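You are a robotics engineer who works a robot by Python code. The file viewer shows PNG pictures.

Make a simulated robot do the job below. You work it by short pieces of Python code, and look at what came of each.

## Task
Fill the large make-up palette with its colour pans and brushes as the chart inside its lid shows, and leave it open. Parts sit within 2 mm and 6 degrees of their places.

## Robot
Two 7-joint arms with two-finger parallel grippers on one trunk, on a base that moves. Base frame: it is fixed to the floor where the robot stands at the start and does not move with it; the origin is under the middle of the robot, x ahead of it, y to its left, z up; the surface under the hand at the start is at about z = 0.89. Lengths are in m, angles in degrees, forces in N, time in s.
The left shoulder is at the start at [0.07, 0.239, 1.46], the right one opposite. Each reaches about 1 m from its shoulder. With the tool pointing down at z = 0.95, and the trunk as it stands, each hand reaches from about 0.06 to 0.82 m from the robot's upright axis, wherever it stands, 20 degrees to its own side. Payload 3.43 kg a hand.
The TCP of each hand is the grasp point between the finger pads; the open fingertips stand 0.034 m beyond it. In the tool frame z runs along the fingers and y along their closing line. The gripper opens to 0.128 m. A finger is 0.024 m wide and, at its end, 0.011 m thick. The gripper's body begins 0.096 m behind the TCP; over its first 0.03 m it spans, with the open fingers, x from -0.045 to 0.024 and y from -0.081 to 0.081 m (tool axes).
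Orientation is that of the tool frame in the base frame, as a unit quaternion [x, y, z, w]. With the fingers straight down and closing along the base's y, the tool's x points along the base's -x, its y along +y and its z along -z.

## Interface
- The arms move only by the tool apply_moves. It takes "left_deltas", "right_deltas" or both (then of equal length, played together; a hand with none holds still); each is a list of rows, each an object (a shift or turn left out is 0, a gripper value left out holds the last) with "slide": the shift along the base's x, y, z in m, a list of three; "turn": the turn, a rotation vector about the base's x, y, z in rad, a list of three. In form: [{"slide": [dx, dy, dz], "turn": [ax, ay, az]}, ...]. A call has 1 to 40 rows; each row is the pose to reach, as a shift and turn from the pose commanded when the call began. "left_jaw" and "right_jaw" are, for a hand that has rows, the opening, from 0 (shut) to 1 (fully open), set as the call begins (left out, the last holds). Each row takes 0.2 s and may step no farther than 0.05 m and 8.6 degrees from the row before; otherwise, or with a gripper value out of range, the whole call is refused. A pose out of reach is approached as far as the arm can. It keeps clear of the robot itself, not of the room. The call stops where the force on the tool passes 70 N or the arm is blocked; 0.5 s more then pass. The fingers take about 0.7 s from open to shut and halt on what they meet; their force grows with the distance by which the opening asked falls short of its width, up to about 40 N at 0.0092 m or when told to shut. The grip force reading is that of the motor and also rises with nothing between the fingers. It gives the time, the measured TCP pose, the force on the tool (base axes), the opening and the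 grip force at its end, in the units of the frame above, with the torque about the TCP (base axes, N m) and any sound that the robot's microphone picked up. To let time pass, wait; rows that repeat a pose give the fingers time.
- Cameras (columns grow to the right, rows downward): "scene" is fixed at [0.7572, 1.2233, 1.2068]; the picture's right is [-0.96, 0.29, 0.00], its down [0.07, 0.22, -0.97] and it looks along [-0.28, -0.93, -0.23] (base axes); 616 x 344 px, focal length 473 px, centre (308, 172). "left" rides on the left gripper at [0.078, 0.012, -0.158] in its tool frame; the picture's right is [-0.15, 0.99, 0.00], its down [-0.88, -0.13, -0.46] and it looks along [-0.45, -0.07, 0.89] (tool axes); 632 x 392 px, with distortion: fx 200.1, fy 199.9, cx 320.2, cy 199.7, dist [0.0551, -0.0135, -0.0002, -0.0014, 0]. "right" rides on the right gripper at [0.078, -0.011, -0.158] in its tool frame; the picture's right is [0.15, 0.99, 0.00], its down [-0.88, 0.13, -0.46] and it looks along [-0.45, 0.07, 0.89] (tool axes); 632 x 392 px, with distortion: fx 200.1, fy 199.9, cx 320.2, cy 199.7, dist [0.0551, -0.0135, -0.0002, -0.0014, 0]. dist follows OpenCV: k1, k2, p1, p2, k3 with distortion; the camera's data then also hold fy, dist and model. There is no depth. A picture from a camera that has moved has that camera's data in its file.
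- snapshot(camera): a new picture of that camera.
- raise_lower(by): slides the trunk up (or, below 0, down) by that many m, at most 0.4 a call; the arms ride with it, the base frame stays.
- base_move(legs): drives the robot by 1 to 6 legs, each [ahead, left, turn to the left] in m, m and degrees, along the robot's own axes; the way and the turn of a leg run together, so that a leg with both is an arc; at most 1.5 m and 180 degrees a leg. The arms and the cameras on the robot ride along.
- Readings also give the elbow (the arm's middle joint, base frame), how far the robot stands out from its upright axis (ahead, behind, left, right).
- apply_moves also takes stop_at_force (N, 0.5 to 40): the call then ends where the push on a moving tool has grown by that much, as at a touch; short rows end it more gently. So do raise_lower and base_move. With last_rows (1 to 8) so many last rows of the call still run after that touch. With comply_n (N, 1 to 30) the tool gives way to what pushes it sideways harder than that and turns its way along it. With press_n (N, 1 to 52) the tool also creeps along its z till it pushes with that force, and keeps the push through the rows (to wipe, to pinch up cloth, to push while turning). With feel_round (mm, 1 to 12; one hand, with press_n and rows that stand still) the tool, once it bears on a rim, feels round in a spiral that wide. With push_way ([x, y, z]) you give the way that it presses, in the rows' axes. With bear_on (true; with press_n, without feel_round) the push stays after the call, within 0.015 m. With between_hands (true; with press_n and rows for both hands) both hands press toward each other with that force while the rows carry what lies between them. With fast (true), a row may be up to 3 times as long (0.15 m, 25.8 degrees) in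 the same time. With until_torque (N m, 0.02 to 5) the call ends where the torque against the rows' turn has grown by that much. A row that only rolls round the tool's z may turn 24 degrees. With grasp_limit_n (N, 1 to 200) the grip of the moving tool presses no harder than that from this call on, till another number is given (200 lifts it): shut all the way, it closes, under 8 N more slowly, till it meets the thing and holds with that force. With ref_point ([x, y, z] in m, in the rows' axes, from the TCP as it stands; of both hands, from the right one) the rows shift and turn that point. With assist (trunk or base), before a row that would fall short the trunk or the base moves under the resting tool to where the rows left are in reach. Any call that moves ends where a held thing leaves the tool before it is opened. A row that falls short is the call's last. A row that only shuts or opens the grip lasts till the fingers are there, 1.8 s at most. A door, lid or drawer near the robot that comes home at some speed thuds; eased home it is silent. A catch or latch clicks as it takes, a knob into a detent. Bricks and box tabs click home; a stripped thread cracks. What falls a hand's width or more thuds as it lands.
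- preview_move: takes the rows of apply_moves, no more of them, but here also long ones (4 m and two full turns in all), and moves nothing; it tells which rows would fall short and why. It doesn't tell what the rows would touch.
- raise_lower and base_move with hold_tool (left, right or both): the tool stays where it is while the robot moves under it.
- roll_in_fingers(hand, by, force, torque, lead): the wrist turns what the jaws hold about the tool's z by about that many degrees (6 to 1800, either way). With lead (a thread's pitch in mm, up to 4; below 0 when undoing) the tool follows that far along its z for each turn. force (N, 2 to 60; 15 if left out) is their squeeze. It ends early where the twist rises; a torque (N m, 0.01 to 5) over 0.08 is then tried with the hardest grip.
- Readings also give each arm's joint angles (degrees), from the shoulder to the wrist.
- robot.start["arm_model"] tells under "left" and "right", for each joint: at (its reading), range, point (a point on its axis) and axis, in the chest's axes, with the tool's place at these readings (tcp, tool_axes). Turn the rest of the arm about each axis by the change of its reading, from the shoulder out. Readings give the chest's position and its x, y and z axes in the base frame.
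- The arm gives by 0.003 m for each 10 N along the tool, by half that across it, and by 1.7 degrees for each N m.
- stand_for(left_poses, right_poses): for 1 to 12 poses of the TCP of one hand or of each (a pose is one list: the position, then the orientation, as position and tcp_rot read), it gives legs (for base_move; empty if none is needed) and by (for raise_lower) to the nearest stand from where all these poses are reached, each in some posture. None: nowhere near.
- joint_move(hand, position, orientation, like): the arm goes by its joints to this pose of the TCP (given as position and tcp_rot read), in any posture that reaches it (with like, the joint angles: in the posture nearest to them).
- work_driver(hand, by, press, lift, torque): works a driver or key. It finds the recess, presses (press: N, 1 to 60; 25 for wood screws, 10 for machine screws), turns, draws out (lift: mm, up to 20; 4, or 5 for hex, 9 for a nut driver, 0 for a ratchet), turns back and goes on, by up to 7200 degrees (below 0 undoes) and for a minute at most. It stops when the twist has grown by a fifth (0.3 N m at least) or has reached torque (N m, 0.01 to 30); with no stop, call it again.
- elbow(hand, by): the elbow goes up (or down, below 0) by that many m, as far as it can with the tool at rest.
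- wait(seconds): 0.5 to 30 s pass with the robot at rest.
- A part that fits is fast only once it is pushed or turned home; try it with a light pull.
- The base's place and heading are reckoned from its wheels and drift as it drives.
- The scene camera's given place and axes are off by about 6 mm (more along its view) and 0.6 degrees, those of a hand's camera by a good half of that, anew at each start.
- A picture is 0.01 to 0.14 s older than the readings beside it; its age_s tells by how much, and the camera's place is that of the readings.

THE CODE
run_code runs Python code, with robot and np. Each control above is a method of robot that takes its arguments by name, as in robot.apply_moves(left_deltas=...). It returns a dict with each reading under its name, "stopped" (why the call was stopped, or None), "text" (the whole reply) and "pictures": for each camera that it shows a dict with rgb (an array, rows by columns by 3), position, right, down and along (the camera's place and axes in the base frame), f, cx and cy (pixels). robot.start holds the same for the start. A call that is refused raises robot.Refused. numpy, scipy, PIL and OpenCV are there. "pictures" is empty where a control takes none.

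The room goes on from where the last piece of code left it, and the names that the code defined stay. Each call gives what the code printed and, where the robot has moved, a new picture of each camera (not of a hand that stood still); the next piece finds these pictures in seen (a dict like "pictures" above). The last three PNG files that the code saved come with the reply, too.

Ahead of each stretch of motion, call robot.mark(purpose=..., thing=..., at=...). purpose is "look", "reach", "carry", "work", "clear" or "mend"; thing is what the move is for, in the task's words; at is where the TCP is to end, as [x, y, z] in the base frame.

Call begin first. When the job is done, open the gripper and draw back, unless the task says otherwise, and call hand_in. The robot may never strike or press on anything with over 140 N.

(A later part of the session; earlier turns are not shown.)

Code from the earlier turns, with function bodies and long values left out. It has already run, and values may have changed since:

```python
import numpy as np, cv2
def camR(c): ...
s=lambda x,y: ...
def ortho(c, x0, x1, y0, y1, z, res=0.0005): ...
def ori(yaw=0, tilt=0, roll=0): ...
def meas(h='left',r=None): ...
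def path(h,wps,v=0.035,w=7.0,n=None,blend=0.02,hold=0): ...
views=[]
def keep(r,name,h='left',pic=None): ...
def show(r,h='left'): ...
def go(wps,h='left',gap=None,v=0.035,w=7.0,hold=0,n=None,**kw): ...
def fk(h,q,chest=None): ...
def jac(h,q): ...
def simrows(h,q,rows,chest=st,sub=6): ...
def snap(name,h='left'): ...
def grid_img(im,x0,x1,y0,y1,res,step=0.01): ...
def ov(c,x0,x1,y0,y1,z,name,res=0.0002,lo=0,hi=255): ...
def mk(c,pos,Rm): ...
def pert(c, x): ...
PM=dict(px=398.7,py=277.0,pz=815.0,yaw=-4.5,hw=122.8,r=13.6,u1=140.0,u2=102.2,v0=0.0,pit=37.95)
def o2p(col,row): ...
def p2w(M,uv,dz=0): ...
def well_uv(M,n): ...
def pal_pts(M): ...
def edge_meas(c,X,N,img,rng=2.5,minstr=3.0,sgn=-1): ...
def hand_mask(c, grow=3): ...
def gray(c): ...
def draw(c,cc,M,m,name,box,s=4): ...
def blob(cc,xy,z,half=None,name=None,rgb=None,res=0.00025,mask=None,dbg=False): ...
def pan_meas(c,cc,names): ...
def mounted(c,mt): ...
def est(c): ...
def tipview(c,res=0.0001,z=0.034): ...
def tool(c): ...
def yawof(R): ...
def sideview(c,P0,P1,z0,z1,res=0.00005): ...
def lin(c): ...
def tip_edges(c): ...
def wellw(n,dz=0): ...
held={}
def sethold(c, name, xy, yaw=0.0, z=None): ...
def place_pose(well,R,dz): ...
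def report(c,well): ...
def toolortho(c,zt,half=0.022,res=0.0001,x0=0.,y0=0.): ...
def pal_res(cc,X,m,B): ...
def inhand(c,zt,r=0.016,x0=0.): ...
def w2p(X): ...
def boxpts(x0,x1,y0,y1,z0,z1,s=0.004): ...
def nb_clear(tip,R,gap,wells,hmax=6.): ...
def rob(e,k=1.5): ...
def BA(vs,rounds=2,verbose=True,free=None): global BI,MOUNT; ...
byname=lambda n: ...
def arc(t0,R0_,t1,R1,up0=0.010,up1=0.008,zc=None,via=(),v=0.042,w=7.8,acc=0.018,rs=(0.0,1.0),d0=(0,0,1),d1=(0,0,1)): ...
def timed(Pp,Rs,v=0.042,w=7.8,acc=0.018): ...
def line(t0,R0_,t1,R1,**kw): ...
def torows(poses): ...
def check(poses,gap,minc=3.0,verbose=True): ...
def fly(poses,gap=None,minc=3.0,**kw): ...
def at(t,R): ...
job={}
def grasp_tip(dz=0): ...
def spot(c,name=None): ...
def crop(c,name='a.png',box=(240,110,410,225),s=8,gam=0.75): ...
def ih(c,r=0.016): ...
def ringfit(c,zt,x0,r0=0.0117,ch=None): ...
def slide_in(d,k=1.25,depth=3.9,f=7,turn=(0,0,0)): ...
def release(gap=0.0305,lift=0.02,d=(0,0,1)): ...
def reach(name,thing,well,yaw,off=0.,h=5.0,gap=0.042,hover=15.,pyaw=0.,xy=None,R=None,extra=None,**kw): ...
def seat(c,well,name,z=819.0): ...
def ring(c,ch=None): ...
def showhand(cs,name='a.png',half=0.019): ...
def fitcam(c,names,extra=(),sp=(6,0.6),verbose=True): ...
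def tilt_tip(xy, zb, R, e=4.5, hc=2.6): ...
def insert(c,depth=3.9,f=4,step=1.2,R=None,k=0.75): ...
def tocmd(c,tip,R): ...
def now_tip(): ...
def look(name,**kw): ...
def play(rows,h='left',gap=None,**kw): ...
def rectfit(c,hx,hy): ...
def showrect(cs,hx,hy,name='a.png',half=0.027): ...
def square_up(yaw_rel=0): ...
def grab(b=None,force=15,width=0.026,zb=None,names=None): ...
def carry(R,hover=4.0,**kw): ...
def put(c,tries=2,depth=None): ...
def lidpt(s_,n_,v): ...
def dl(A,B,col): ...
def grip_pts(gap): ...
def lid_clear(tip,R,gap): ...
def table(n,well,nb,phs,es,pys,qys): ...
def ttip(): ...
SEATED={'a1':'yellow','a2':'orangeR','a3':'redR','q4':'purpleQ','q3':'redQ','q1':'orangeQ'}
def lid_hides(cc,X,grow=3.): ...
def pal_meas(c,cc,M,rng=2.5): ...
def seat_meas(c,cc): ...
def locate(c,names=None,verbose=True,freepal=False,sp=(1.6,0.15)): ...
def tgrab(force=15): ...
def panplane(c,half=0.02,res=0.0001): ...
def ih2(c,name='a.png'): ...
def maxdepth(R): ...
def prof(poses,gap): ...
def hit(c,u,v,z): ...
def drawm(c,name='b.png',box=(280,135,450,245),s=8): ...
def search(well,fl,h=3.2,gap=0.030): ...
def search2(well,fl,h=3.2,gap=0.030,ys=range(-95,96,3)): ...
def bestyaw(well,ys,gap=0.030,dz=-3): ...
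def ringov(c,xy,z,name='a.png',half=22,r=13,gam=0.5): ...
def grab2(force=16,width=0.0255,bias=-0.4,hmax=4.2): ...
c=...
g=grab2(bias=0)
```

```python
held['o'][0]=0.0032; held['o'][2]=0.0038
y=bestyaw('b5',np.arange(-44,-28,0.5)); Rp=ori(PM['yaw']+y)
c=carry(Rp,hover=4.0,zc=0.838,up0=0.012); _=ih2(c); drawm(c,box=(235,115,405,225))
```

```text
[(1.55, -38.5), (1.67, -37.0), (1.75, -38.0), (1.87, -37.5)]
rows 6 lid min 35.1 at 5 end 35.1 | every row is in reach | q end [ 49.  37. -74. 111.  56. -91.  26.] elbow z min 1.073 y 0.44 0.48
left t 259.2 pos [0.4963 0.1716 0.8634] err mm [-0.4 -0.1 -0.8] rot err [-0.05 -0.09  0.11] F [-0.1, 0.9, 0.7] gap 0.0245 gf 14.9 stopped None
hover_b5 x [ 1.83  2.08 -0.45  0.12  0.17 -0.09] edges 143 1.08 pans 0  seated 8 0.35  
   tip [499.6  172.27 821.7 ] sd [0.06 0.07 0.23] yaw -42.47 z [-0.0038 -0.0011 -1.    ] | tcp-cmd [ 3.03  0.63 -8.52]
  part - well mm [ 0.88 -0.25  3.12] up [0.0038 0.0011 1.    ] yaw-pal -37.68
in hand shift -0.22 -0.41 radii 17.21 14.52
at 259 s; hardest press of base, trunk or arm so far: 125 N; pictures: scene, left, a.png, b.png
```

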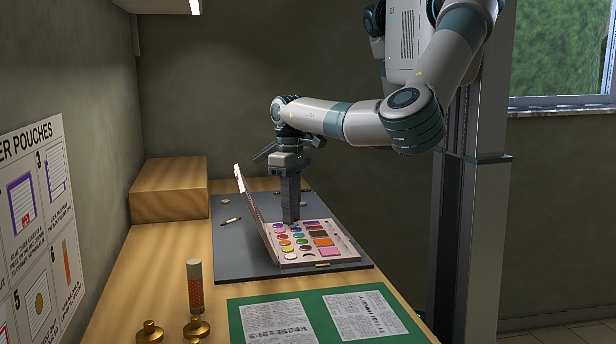

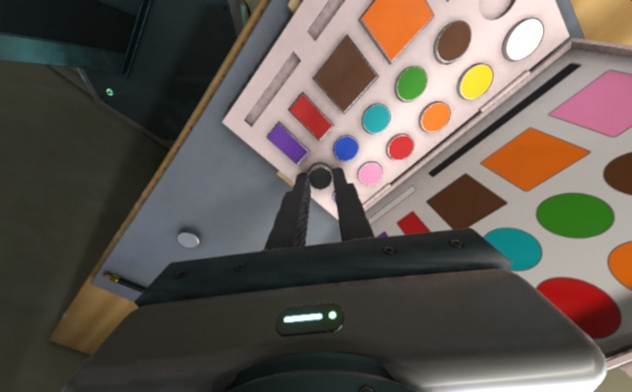

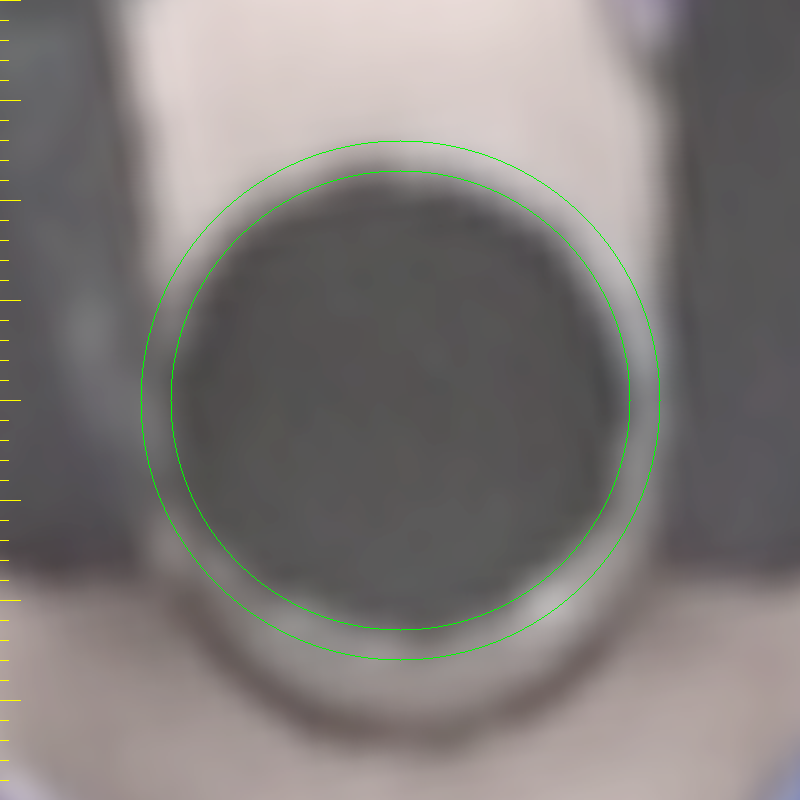

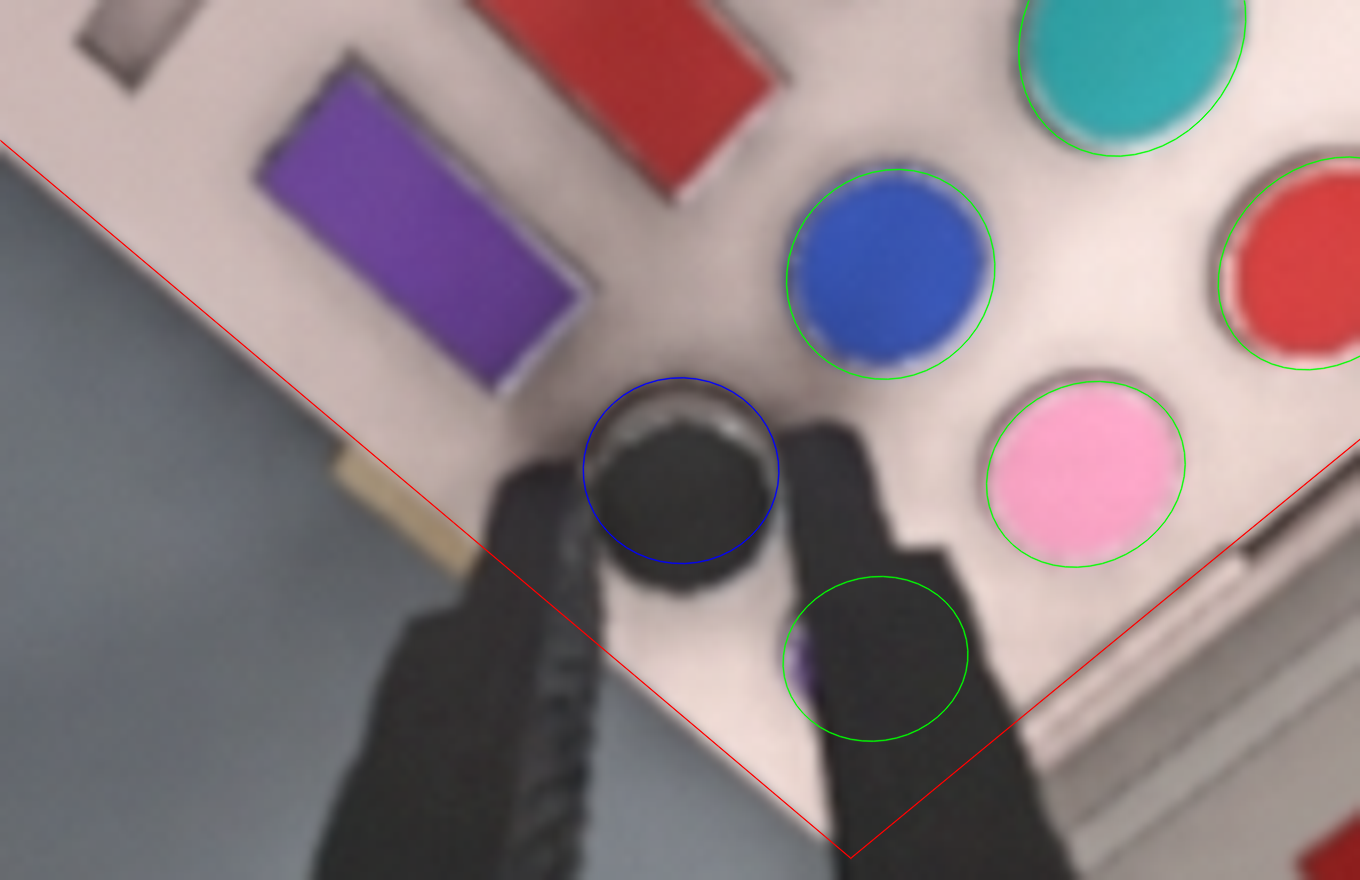

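```python
held['o'][0]=0.0027; report(c,'b5')
c=insert(c,depth=3.1,k=0.9); drawm(c,box=(235,115,405,225))
```

```text
part - well mm [ 1.24 -0.58  3.12] up [0.0038 0.0011 1.    ] yaw-pal -37.68
left t 260.7 pos [0.495  0.1714 0.8592] err mm [-0.4 -0.8  1.2] rot err [-0.07 -0.04  0.07] F [1.2, -1.2, 2.3] gap 0.0245 gf 15.4 stopped None
in_b5 x [ 3.02  2.08 -0.15  0.11  0.2  -0.06] edges 145 1.29 pans 0  seated 8 0.36  
   tip [498.18 172.65 817.28] sd [0.06 0.07 0.22] yaw -42.46 z [-0.0029 -0.0003 -1.    ] | tcp-cmd [ 2.84  0.49 -6.73]
  part - well mm [-0.17 -0.21 -1.3 ] up [0.0029 0.0003 1.    ] yaw-pal -37.67
at 261 s; hardest press of base, trunk or arm so far: 125 N; pictures: scene, left, b.png
```

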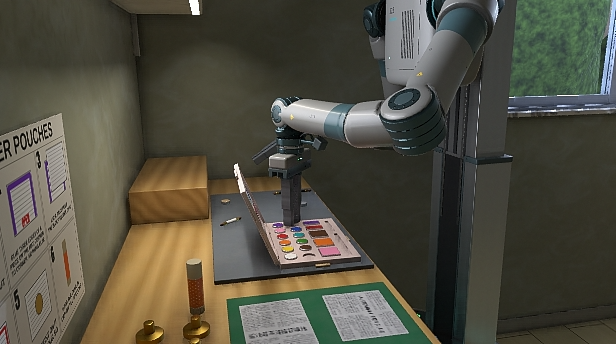

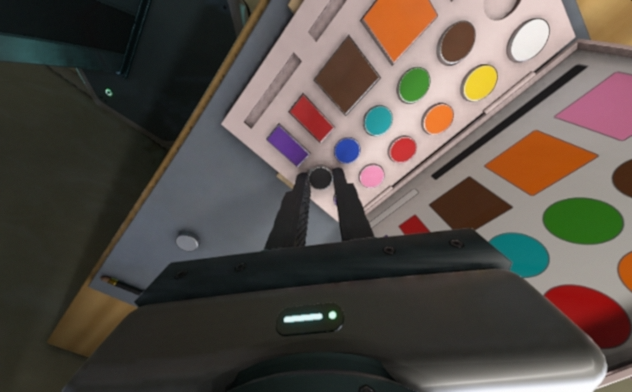

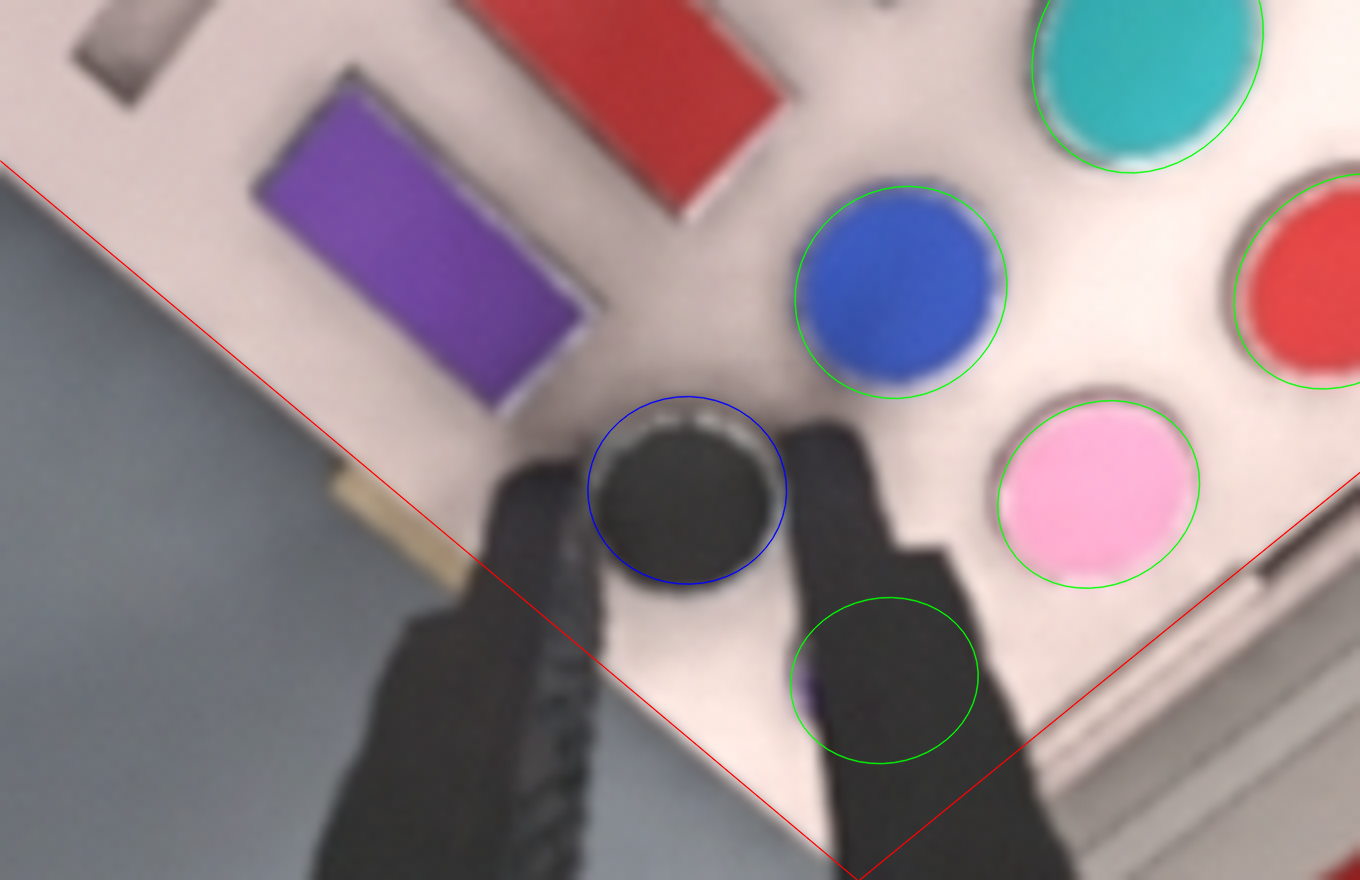

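```python
r=robot.wait(seconds=0.6); print(r['text'][:900])
```

```text
time: 261.3
left_position: [0.495, 0.1714, 0.859]
left_tcp_rot: [0.362, 0.932, 0.0, 0.001]
left_force: [2.6, 0.7, 1.7]
left_mean force: [1.76, 0.1, 2.03]
left_wrist_torque: [-0.02, -0.05, -0.01]
left_finger_gap: 0.0245
left_finger_force: 15.1
left_joint angles: [47.9, 37.5, -73.4, 111.0, 55.6, -91.1, 25.6]
left_elbow: [0.3418, 0.4767, 1.1052]
right_position: [0.476, -0.2855, 0.9056]
right_tcp_rot: [-0.029, 0.878, -0.048, 0.475]
right_force: [-0.4, -0.1, -0.4]
right_mean force: [0.13, -0.42, 0.09]
right_wrist_torque: [0.0, -0.01, -0.03]
right_finger_gap: 0.0062
right_finger_force: 0.0
right_joint angles: [-20.0, 6.2, 1.6, 133.7, -0.5, -56.9, 0.5]
right_elbow: [-0.0452, -0.2856, 0.9304]
trunk travel left (down, up): [-0.822, 0.118]
robot x, y, heading: [-0.0034, 0.0003, 0.2]
stands out: [0.557, 0.299, 0.552, 0.346]
chest position: [0.0018, 0.0002, 1.3402]
chest axes: [[1.0, 0.0016, -0.0024
at 261 s; hardest press of base, trunk or arm so far: 125 N; pictures: scene
```

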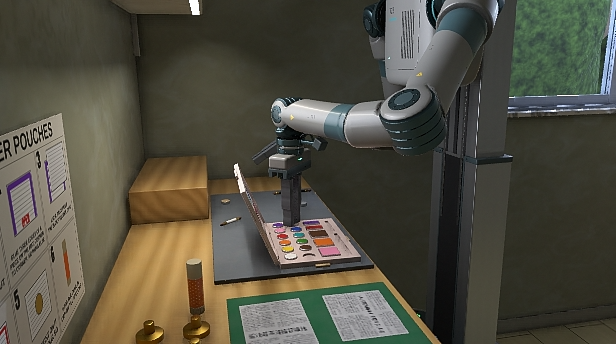

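```python
r=play([{'slide':[0.0004,0.00015,0]},{'slide':[0.0007,0.0003,-0.0001]},{'slide':[0.0007,0.0003,-0.0002]}],stop_at_force=6)
c=look('in_b5',names=[]); job['d']=report(c,'b5'); drawm(c,box=(235,115,405,225))
```

```text
left t 262.2 pos [0.4966 0.1716 0.8568] err mm [ 0.5 -0.9 -1. ] rot err [-0.07 -0.04  0.07] F [1.3, -1.8, -0.1] gap 0.0245 gf 14.8 stopped None
in_b5 x [ 2.98  2.3  -0.74  0.1   0.25 -0.09] edges 148 1.29 pans 0  seated 8 0.36  
   tip [498.53 172.77 815.84] sd [0.05 0.07 0.21] yaw -42.47 z [-0.0024 -0.0022 -1.    ] | tcp-cmd [ 2.47  0.38 -7.97]
  part - well mm [ 0.18 -0.09 -2.74] up [0.0024 0.0022 1.    ] yaw-pal -37.68
at 262 s; hardest press of base, trunk or arm so far: 125 N; pictures: scene, b.png
```

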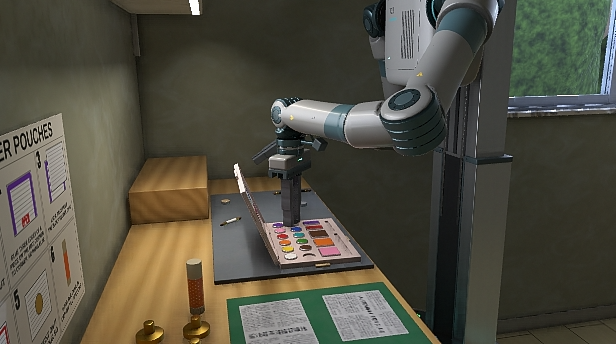

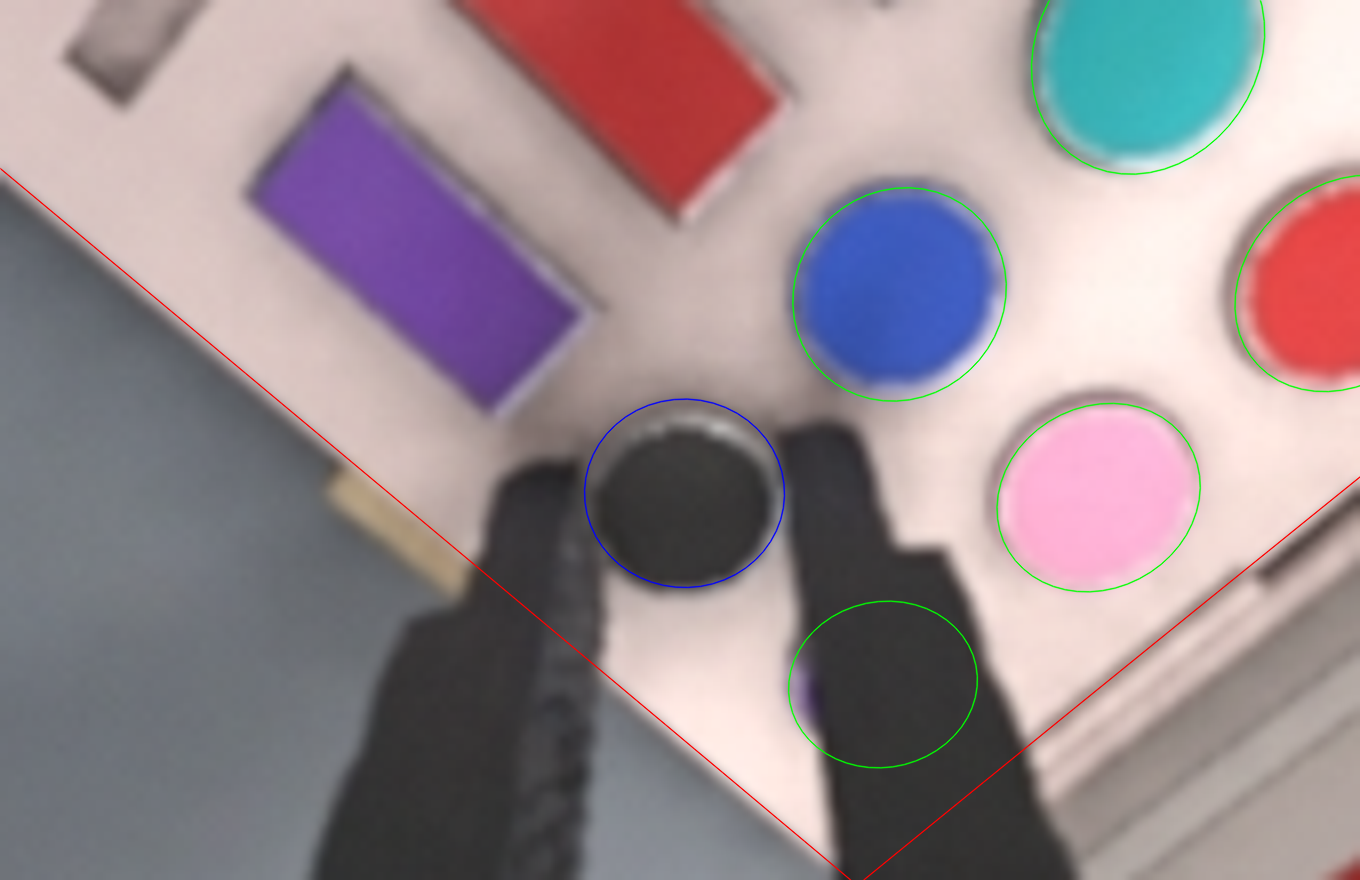

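```python
r=release(gap=0.030,lift=0.018)
c=look('after_b5',names=[]); drawm(c,box=(235,115,405,225))
c=reach('tan','tan round colour pan','b0',-4,-4.2,3.2,0.036,14.0,via=[(0.499,0.16,0.84),(0.52,0.07,0.844),(0.605,-0.07,0.843),(0.631,-0.096,0.836)],rs=(0.1,0.9))
cg=c; ringov(c,job['xy'],812.3)
```

```text
left t 264.6 pos [0.4956 0.1717 0.8757] err mm [-0.5 -0.8 -0.1] rot err [-0.   -0.19 -0.04] F [-0.8, -0.2, 0.6] gap 0.0309 gf 0.1 stopped None
after_b5 x [ 2.43  1.86 -0.23  0.1   0.2  -0.08] edges 149 1.3 pans 0  seated 8 0.32  
   tip [498.55 173.03 833.36] sd [0.08 0.09 0.25] yaw -42.48 z [ 0.0015  0.0009 -1.    ] | tcp-cmd [ 2.36  0.53 -8.45]
rows 10 lid min 30.3 at 2 end 163.0 | every row is in reach | q end [ 56.  -5. -69.  61.  49. -91.  54.] elbow z min 1.09 y 0.17 0.47
left t 267.2 pos [ 0.6312 -0.0985  0.8617] err mm [ 0.5 -0.9 -1.2] rot err [ 0.18 -0.15  0.48] F [1.1, 0.3, -0.3] gap 0.0355 gf 0.1 stopped None
over_tan x [ 0.    0.04  0.01  0.   -0.   -0.  ] edges 1 0.01 pans 0  seated 0  pal moved [-0. -0. -0.] 
   tip [632.24 -99.85 821.96] sd [1.68 0.94 0.84] yaw -3.81 z [ 0.0041  0.0018 -1.    ] | tcp-cmd [ 1.38 -2.34 -6.98]
at 267 s; hardest press of base, trunk or arm so far: 125 N; pictures: scene, left, b.png, a.png
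```

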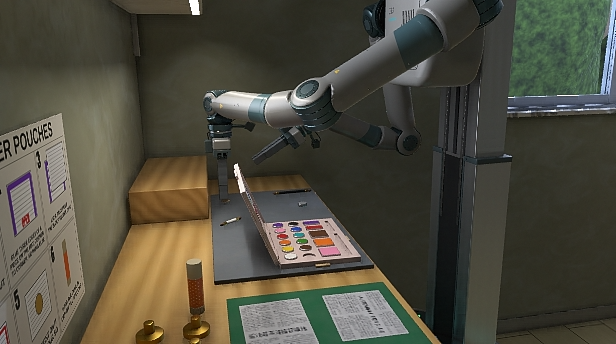

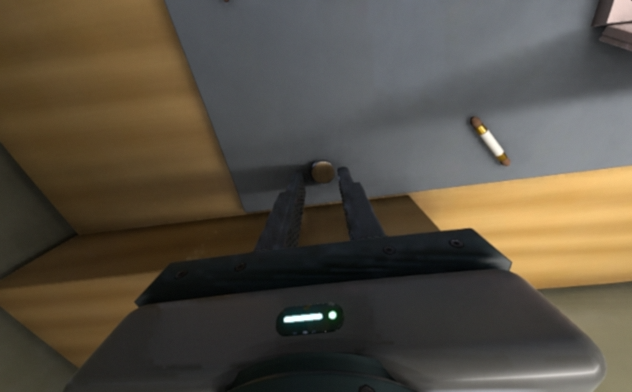

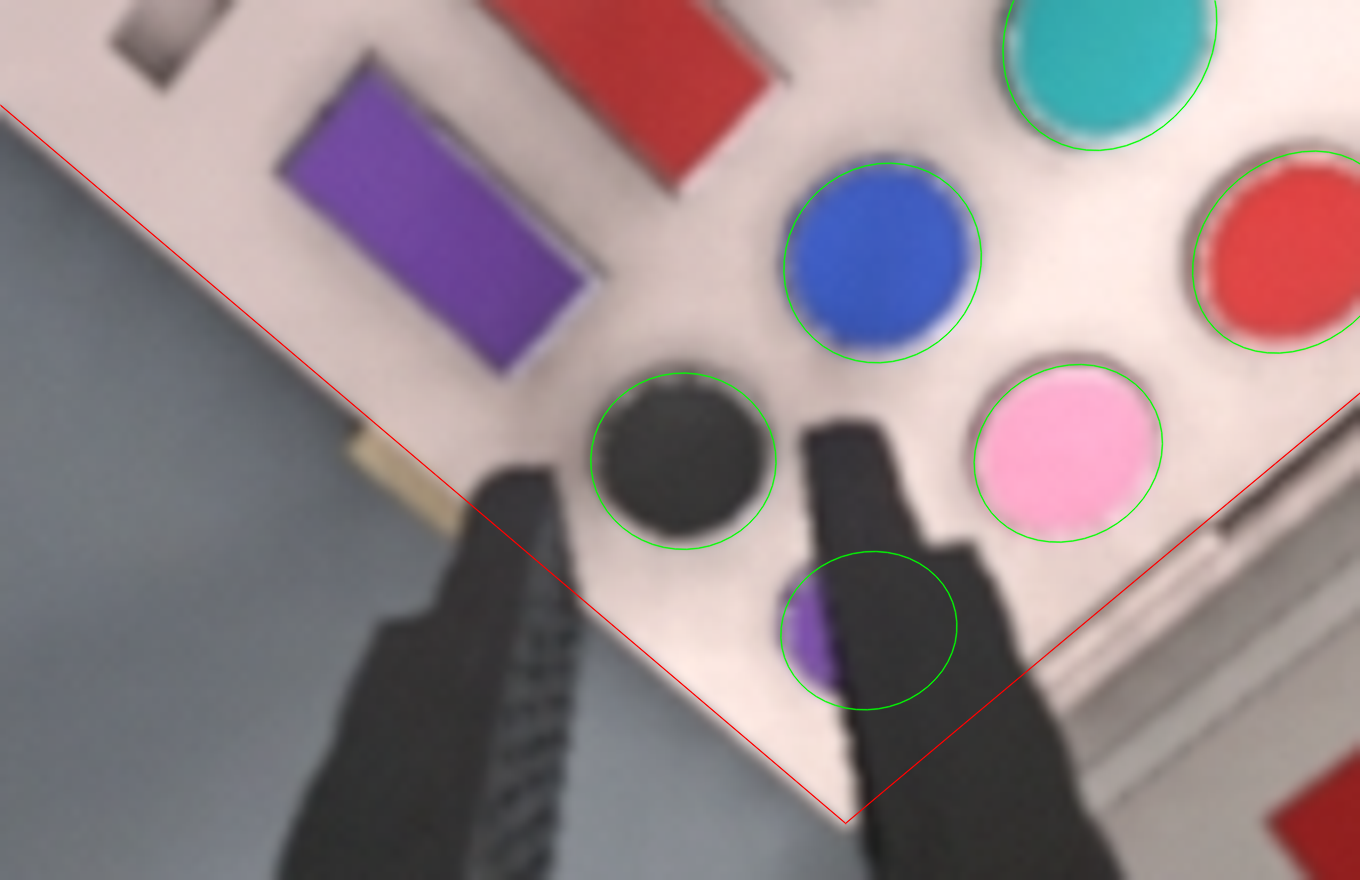

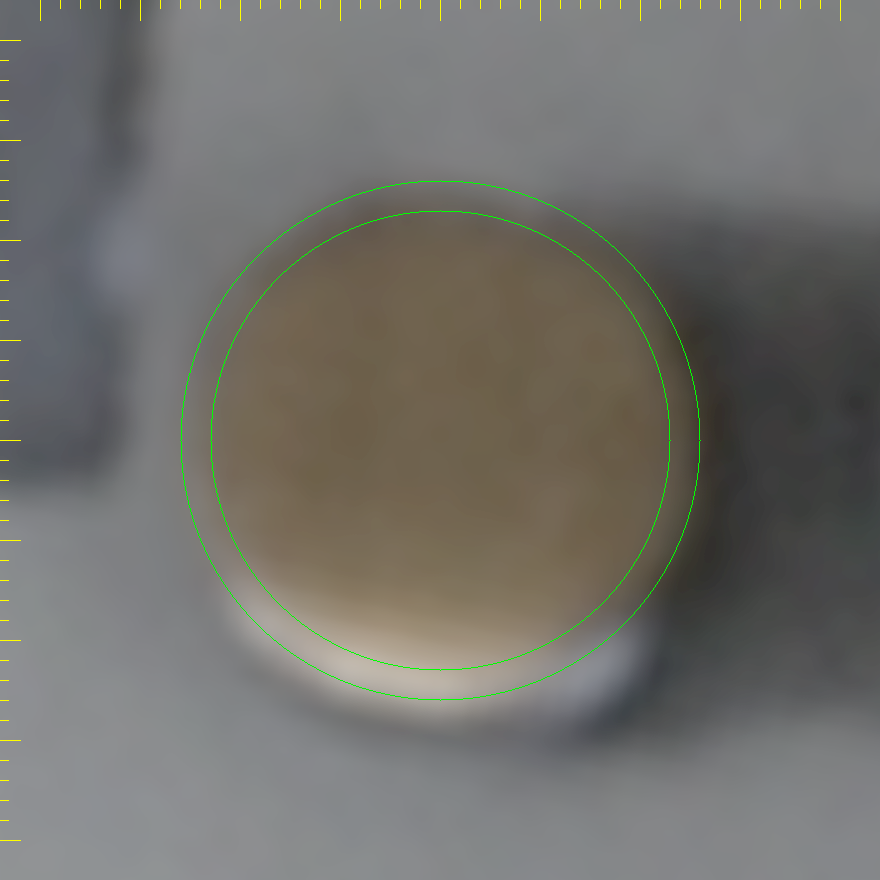

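```python
job['xy']=np.array([628.5,-97.4])
g=grab2(bias=0.9,hmax=5.0); square_up(); _=ih2(g)
```

```text
rows 3 lid min 163.7 at 2 end 163.7 | every row is in reach | q end [ 55.  -5. -70.  59.  49. -90.  54.] elbow z min 1.109 y 0.17 0.17
left t 269.0 pos [ 0.6305 -0.0953  0.8475] err mm [-0.8  0.1 -0.9] rot err [ 0.21 -0.19  0.51] F [0.1, -0.3, -0.5] gap 0.0355 gf 0.0 stopped None
h by readings 4.46
left t 270.0 pos [ 0.6308 -0.0955  0.8473] err mm [-0.5 -0.1 -1.1] rot err [0.21 0.03 0.4 ] F [-0.1, -0.1, 0.9] gap 0.0247 gf 14.0 stopped None
grip_tan x [0. 0. 0. 0. 0. 0.] edges 0  pans 0  seated 0   
   tip [634.23 -95.93 806.68] sd [1.68 1.7  0.92] yaw -3.74 z [ 0.0014  0.0057 -1.    ] | tcp-cmd [ 2.87 -0.77 -7.71]
held [ 5.62 -1.86  3.36]
in hand shift -1.69 -0.09 radii 11.71 12.57
at 270 s; hardest press of base, trunk or arm so far: 125 N; pictures: scene, left, a.png
```

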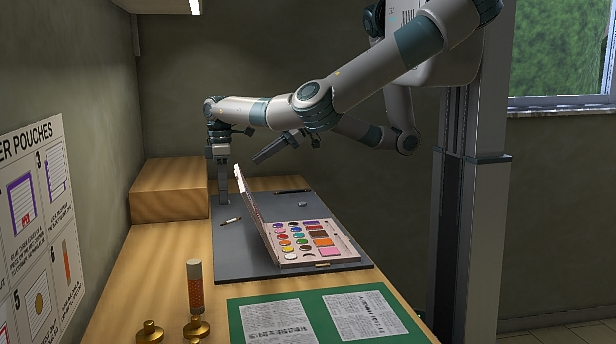

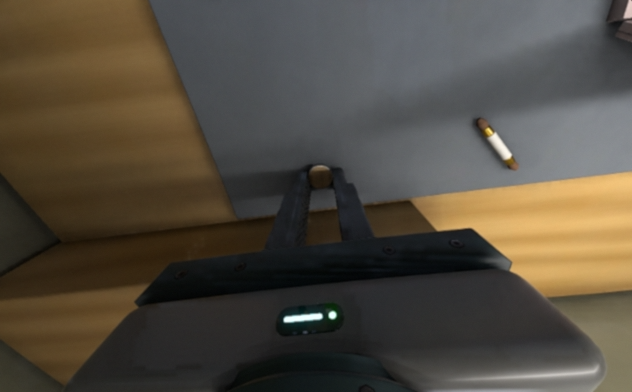

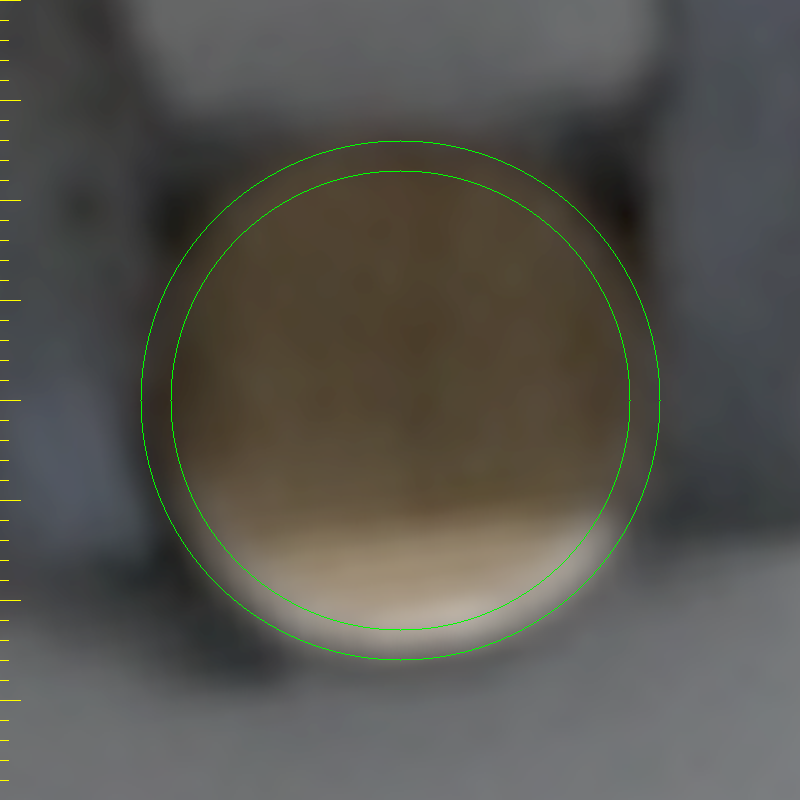

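```python
held['o'][0]=0.0044; held['o'][2]=0.0034
y=bestyaw('b0',np.arange(28,44,0.5)); Rp=ori(PM['yaw']+y); t1=place_pose('b0',Rp,4)
c=carry(Rp,hover=4.0,via=[(0.631,-0.094,0.838),(0.52,0.04,0.845),(0.49,0.17,0.845),(0.506,0.33,0.843),(t1[0],t1[1]-0.002,0.84)],rs=(0.1,0.95)); _=ih2(c); print(ih(c)); drawm(c,box=(235,115,405,225))
```

```text
[(1.61, 33.5), (1.73, 35.0), (1.79, 34.0), (1.92, 34.5)]
rows 15 lid min 34.7 at 14 end 34.7 | every row is in reach | q end [ 33.  53. -50. 106.  58. -89.  71.] elbow z min 1.061 y 0.18 0.57
left t 273.6 pos [0.5111 0.368  0.8624] err mm [-1.8  1.  -1.5] rot err [ 0.44 -0.11  0.32] F [0.3, -0.2, -0.1] gap 0.0247 gf 13.8 stopped None
hover_b0 x [ 0.89 -2.41  0.67  0.21  0.14  0.02] edges 174 1.26 pans 0  seated 8 0.33  
   tip [513.75 368.8  821.78] sd [0.05 0.09 0.25] yaw 29.9 z [-0.0008  0.0102 -0.9999] | tcp-cmd [ 0.85  1.47 -8.11]
  part - well mm [-2.04  2.61  3.58] up [ 0.0008 -0.0102  0.9999] yaw-pal 34.69
in hand shift 1.09 0.18 radii 12.44 12.93
[ 5.4756  0.0143 12.4496]
at 274 s; hardest press of base, trunk or arm so far: 125 N; pictures: scene, left, a.png, b.png
```

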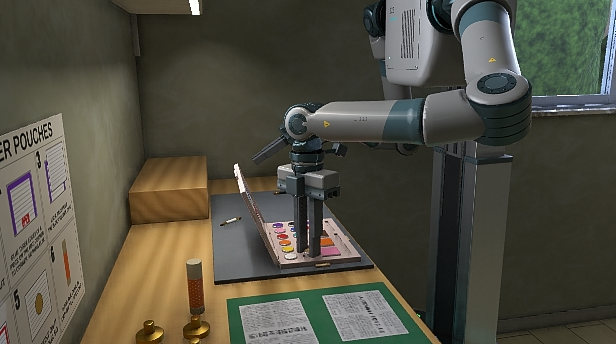

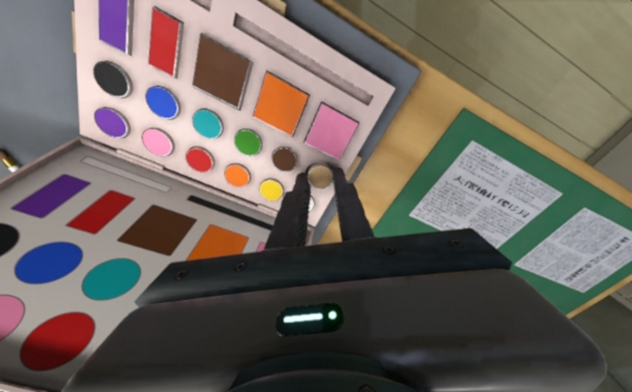

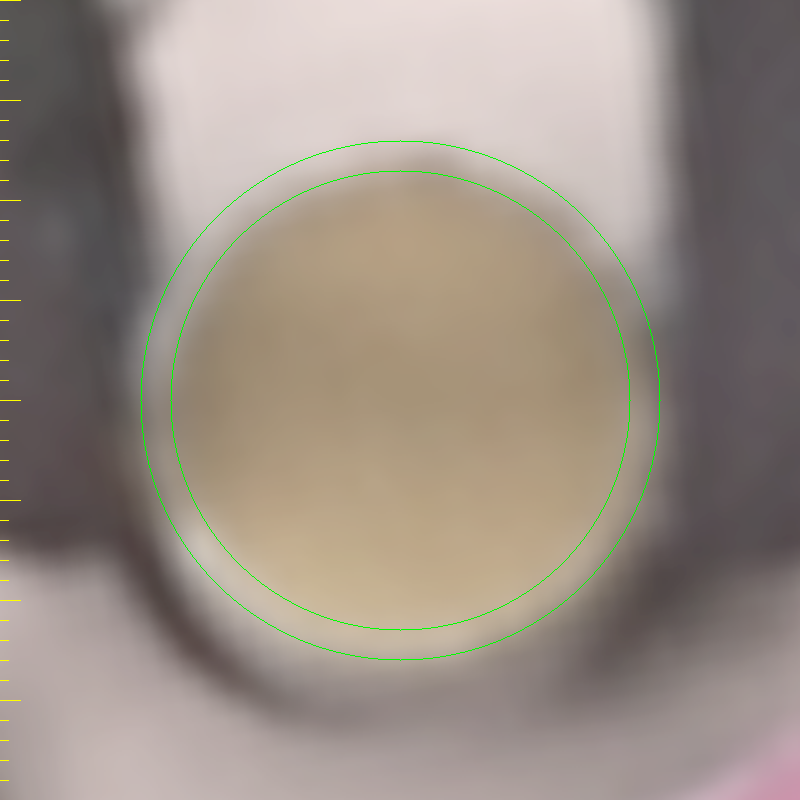

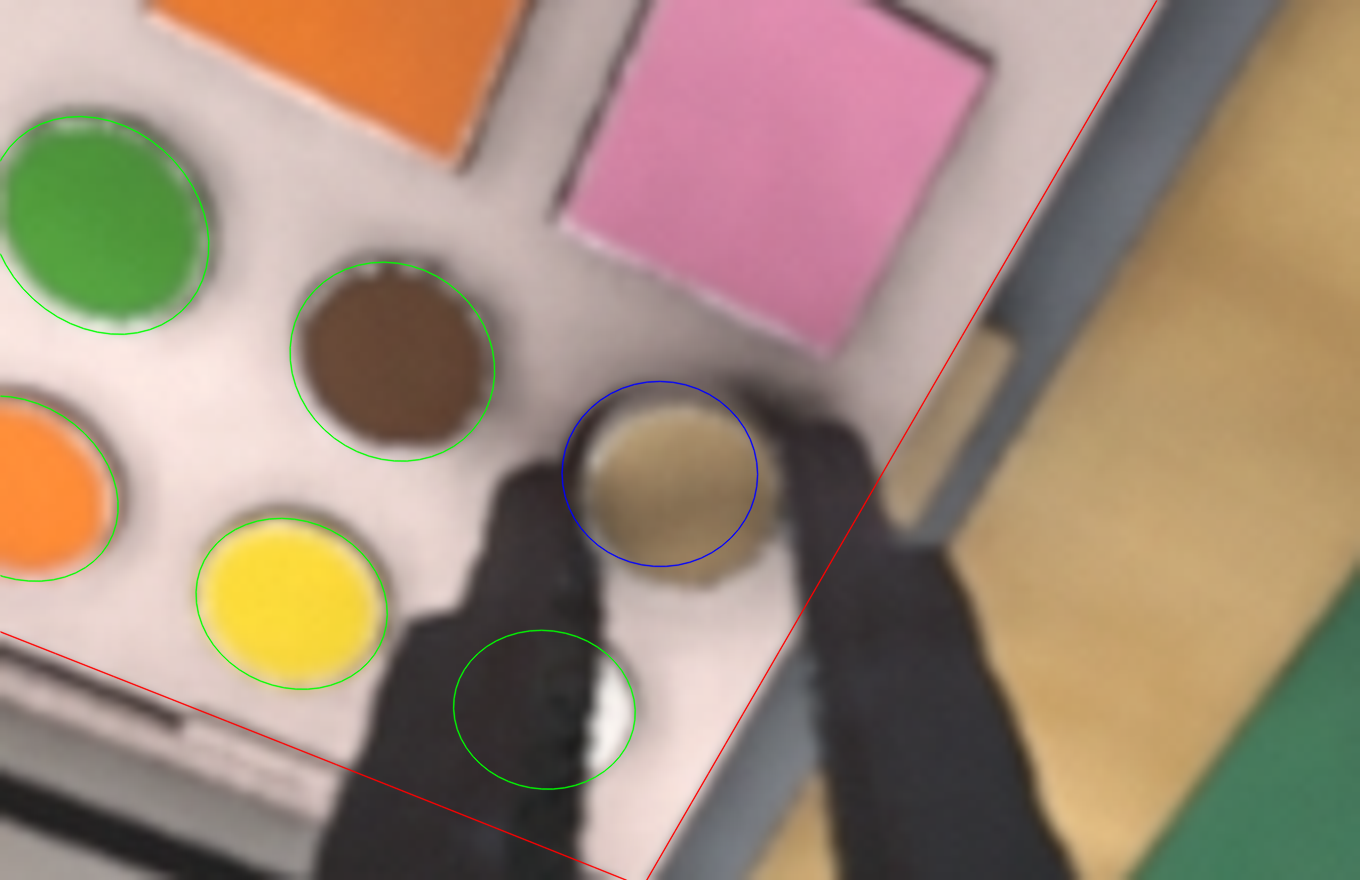

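```python
held['o'][0]=0.00455; held['o'][1]=-0.0002
t0,R0_=now_tip(); t1=place_pose('b0',Rp,1.8)
r=play(torows([(t0+(t1-t0)*0.6,Rp),(t1,Rp)]))
c=look('hover_b0',names=[]); d=report(c,'b0')
if np.hypot(*d[:2])<1.6: c=insert(c,depth=3.0,k=0.85)
drawm(c,box=(235,115,405,225))
```

```text
left t 275.1 pos [0.5143 0.365  0.8611] err mm [-0.8  0.2 -1. ] rot err [0.14 0.15 0.36] F [-0.6, 0.5, -0.5] gap 0.0247 gf 13.5 stopped None
hover_b0 x [ 0.65 -1.52  0.34  0.22  0.1   0.04] edges 171 1.27 pans 0  seated 8 0.33  
   tip [516.9  365.2  820.03] sd [0.05 0.09 0.24] yaw 29.88 z [-0.0035  0.0028 -1.    ] | tcp-cmd [ 1.93  0.29 -8.07]
  part - well mm [ 0.96 -1.09  1.85] up [ 0.0035 -0.0028  1.    ] yaw-pal 34.67
left t 276.8 pos [0.5133 0.3653 0.8574] err mm [-0.8 -0.5  0.1] rot err [0.03 0.27 0.39] F [-0.6, 0.1, -0.2] gap 0.0247 gf 13.6 stopped None
in_b0 x [ 0.7  -1.07 -0.64  0.14  0.04 -0.  ] edges 171 1.43 pans 0  seated 8 0.34  
   tip [516.11 366.31 815.24] sd [0.04 0.08 0.23] yaw 29.87 z [-0.0042  0.0012 -1.    ] | tcp-cmd [ 2.1   0.43 -8.02]
  part - well mm [ 0.16  0.01 -2.93] up [ 0.0042 -0.0012  1.    ] yaw-pal 34.66
at 277 s; hardest press of base, trunk or arm so far: 125 N; pictures: scene, left, b.png
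```

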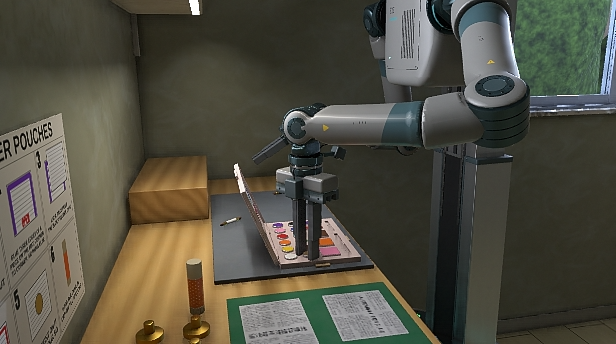

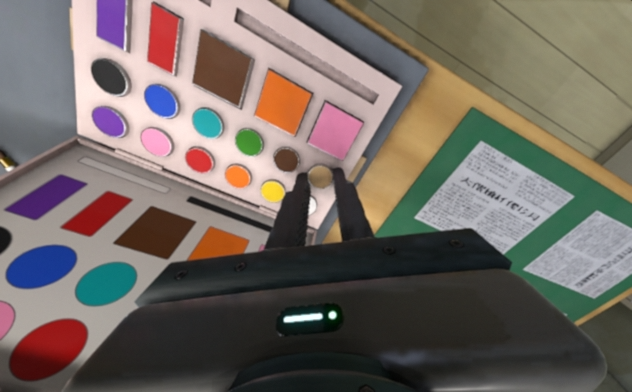

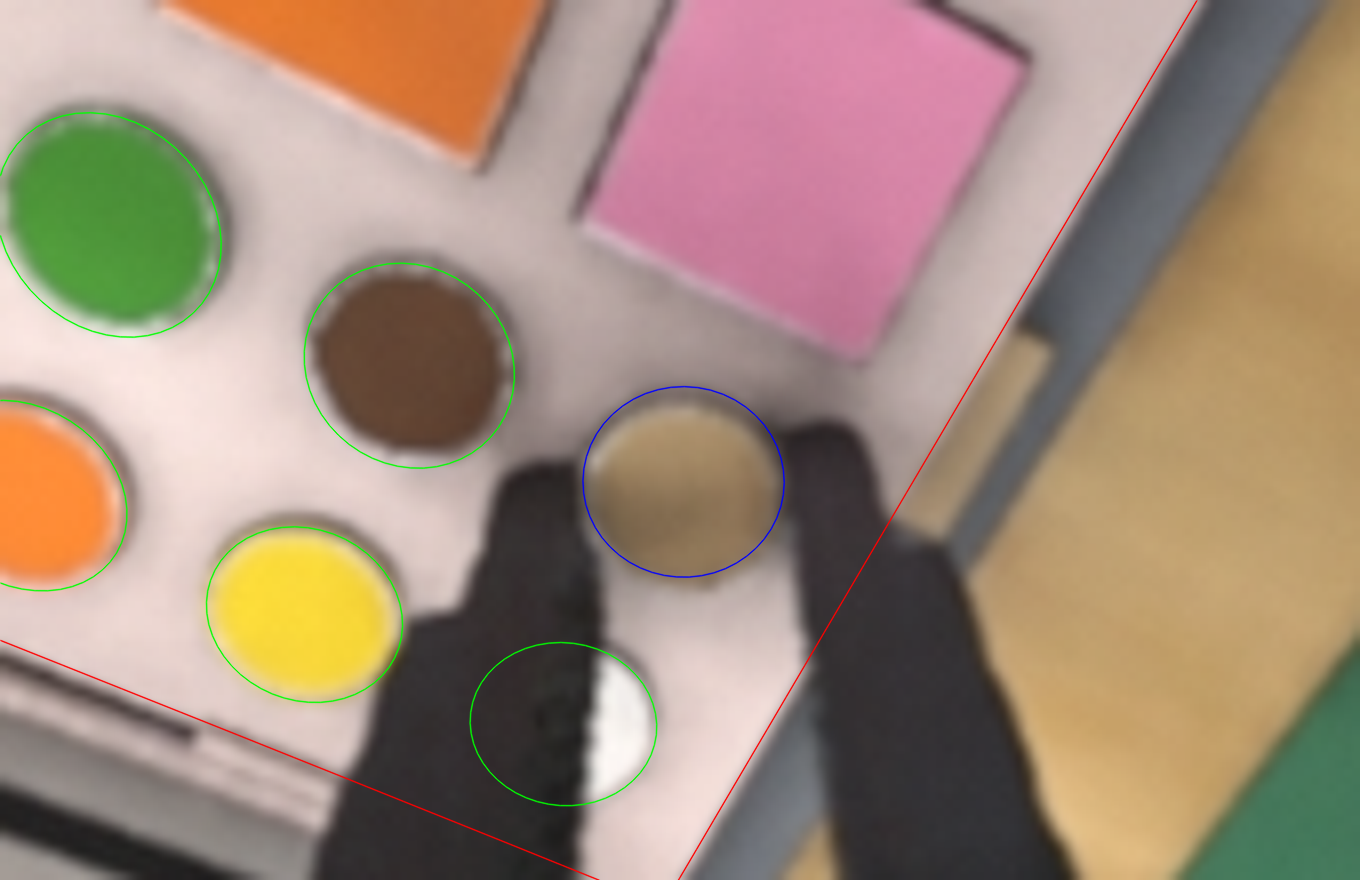

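```python
r=release(gap=0.030,lift=0.018)
c=look('after_b0',names=[]); drawm(c,box=(235,115,405,225))
print(type(views), [v['name'] for v in (views.values() if isinstance(views,dict) else views)][-32:])
```

```text
left t 279.2 pos [0.513  0.3656 0.8744] err mm [-1.1 -0.2 -0.9] rot err [ 0.12 -0.06  0.39] F [-0.4, -0.3, 0.6] gap 0.031 gf 0.0 stopped None
after_b0 x [ 1.45 -2.   -0.07  0.13  0.05 -0.01] edges 173 1.22 pans 0  seated 8 0.33  
   tip [515.96 366.09 833.42] sd [0.06 0.1  0.26] yaw 29.88 z [ 0.0018  0.0032 -1.    ] | tcp-cmd [ 1.75  0.14 -7.84]
<class 'list'> ['hover_a0', 'in_a0', 'in_a0', 'after_a0', 'over_green', 'grip_green', 'hover_b2', 'in_b2', 'after_b2', 'over_teal', 'grip_teal', 'hover_b3', 'in_b3', 'after_b3', 'over_blue', 'grip_blue', 'hover_b4', 'in_b4', 'in_b4', 'after_b4', 'over_black', 'grip_black', 'hover_b5', 'in_b5', 'in_b5', 'after_b5', 'over_tan', 'grip_tan', 'hover_b0', 'hover_b0', 'in_b0', 'after_b0']
at 279 s; hardest press of base, trunk or arm so far: 125 N; pictures: scene, left, b.png
```

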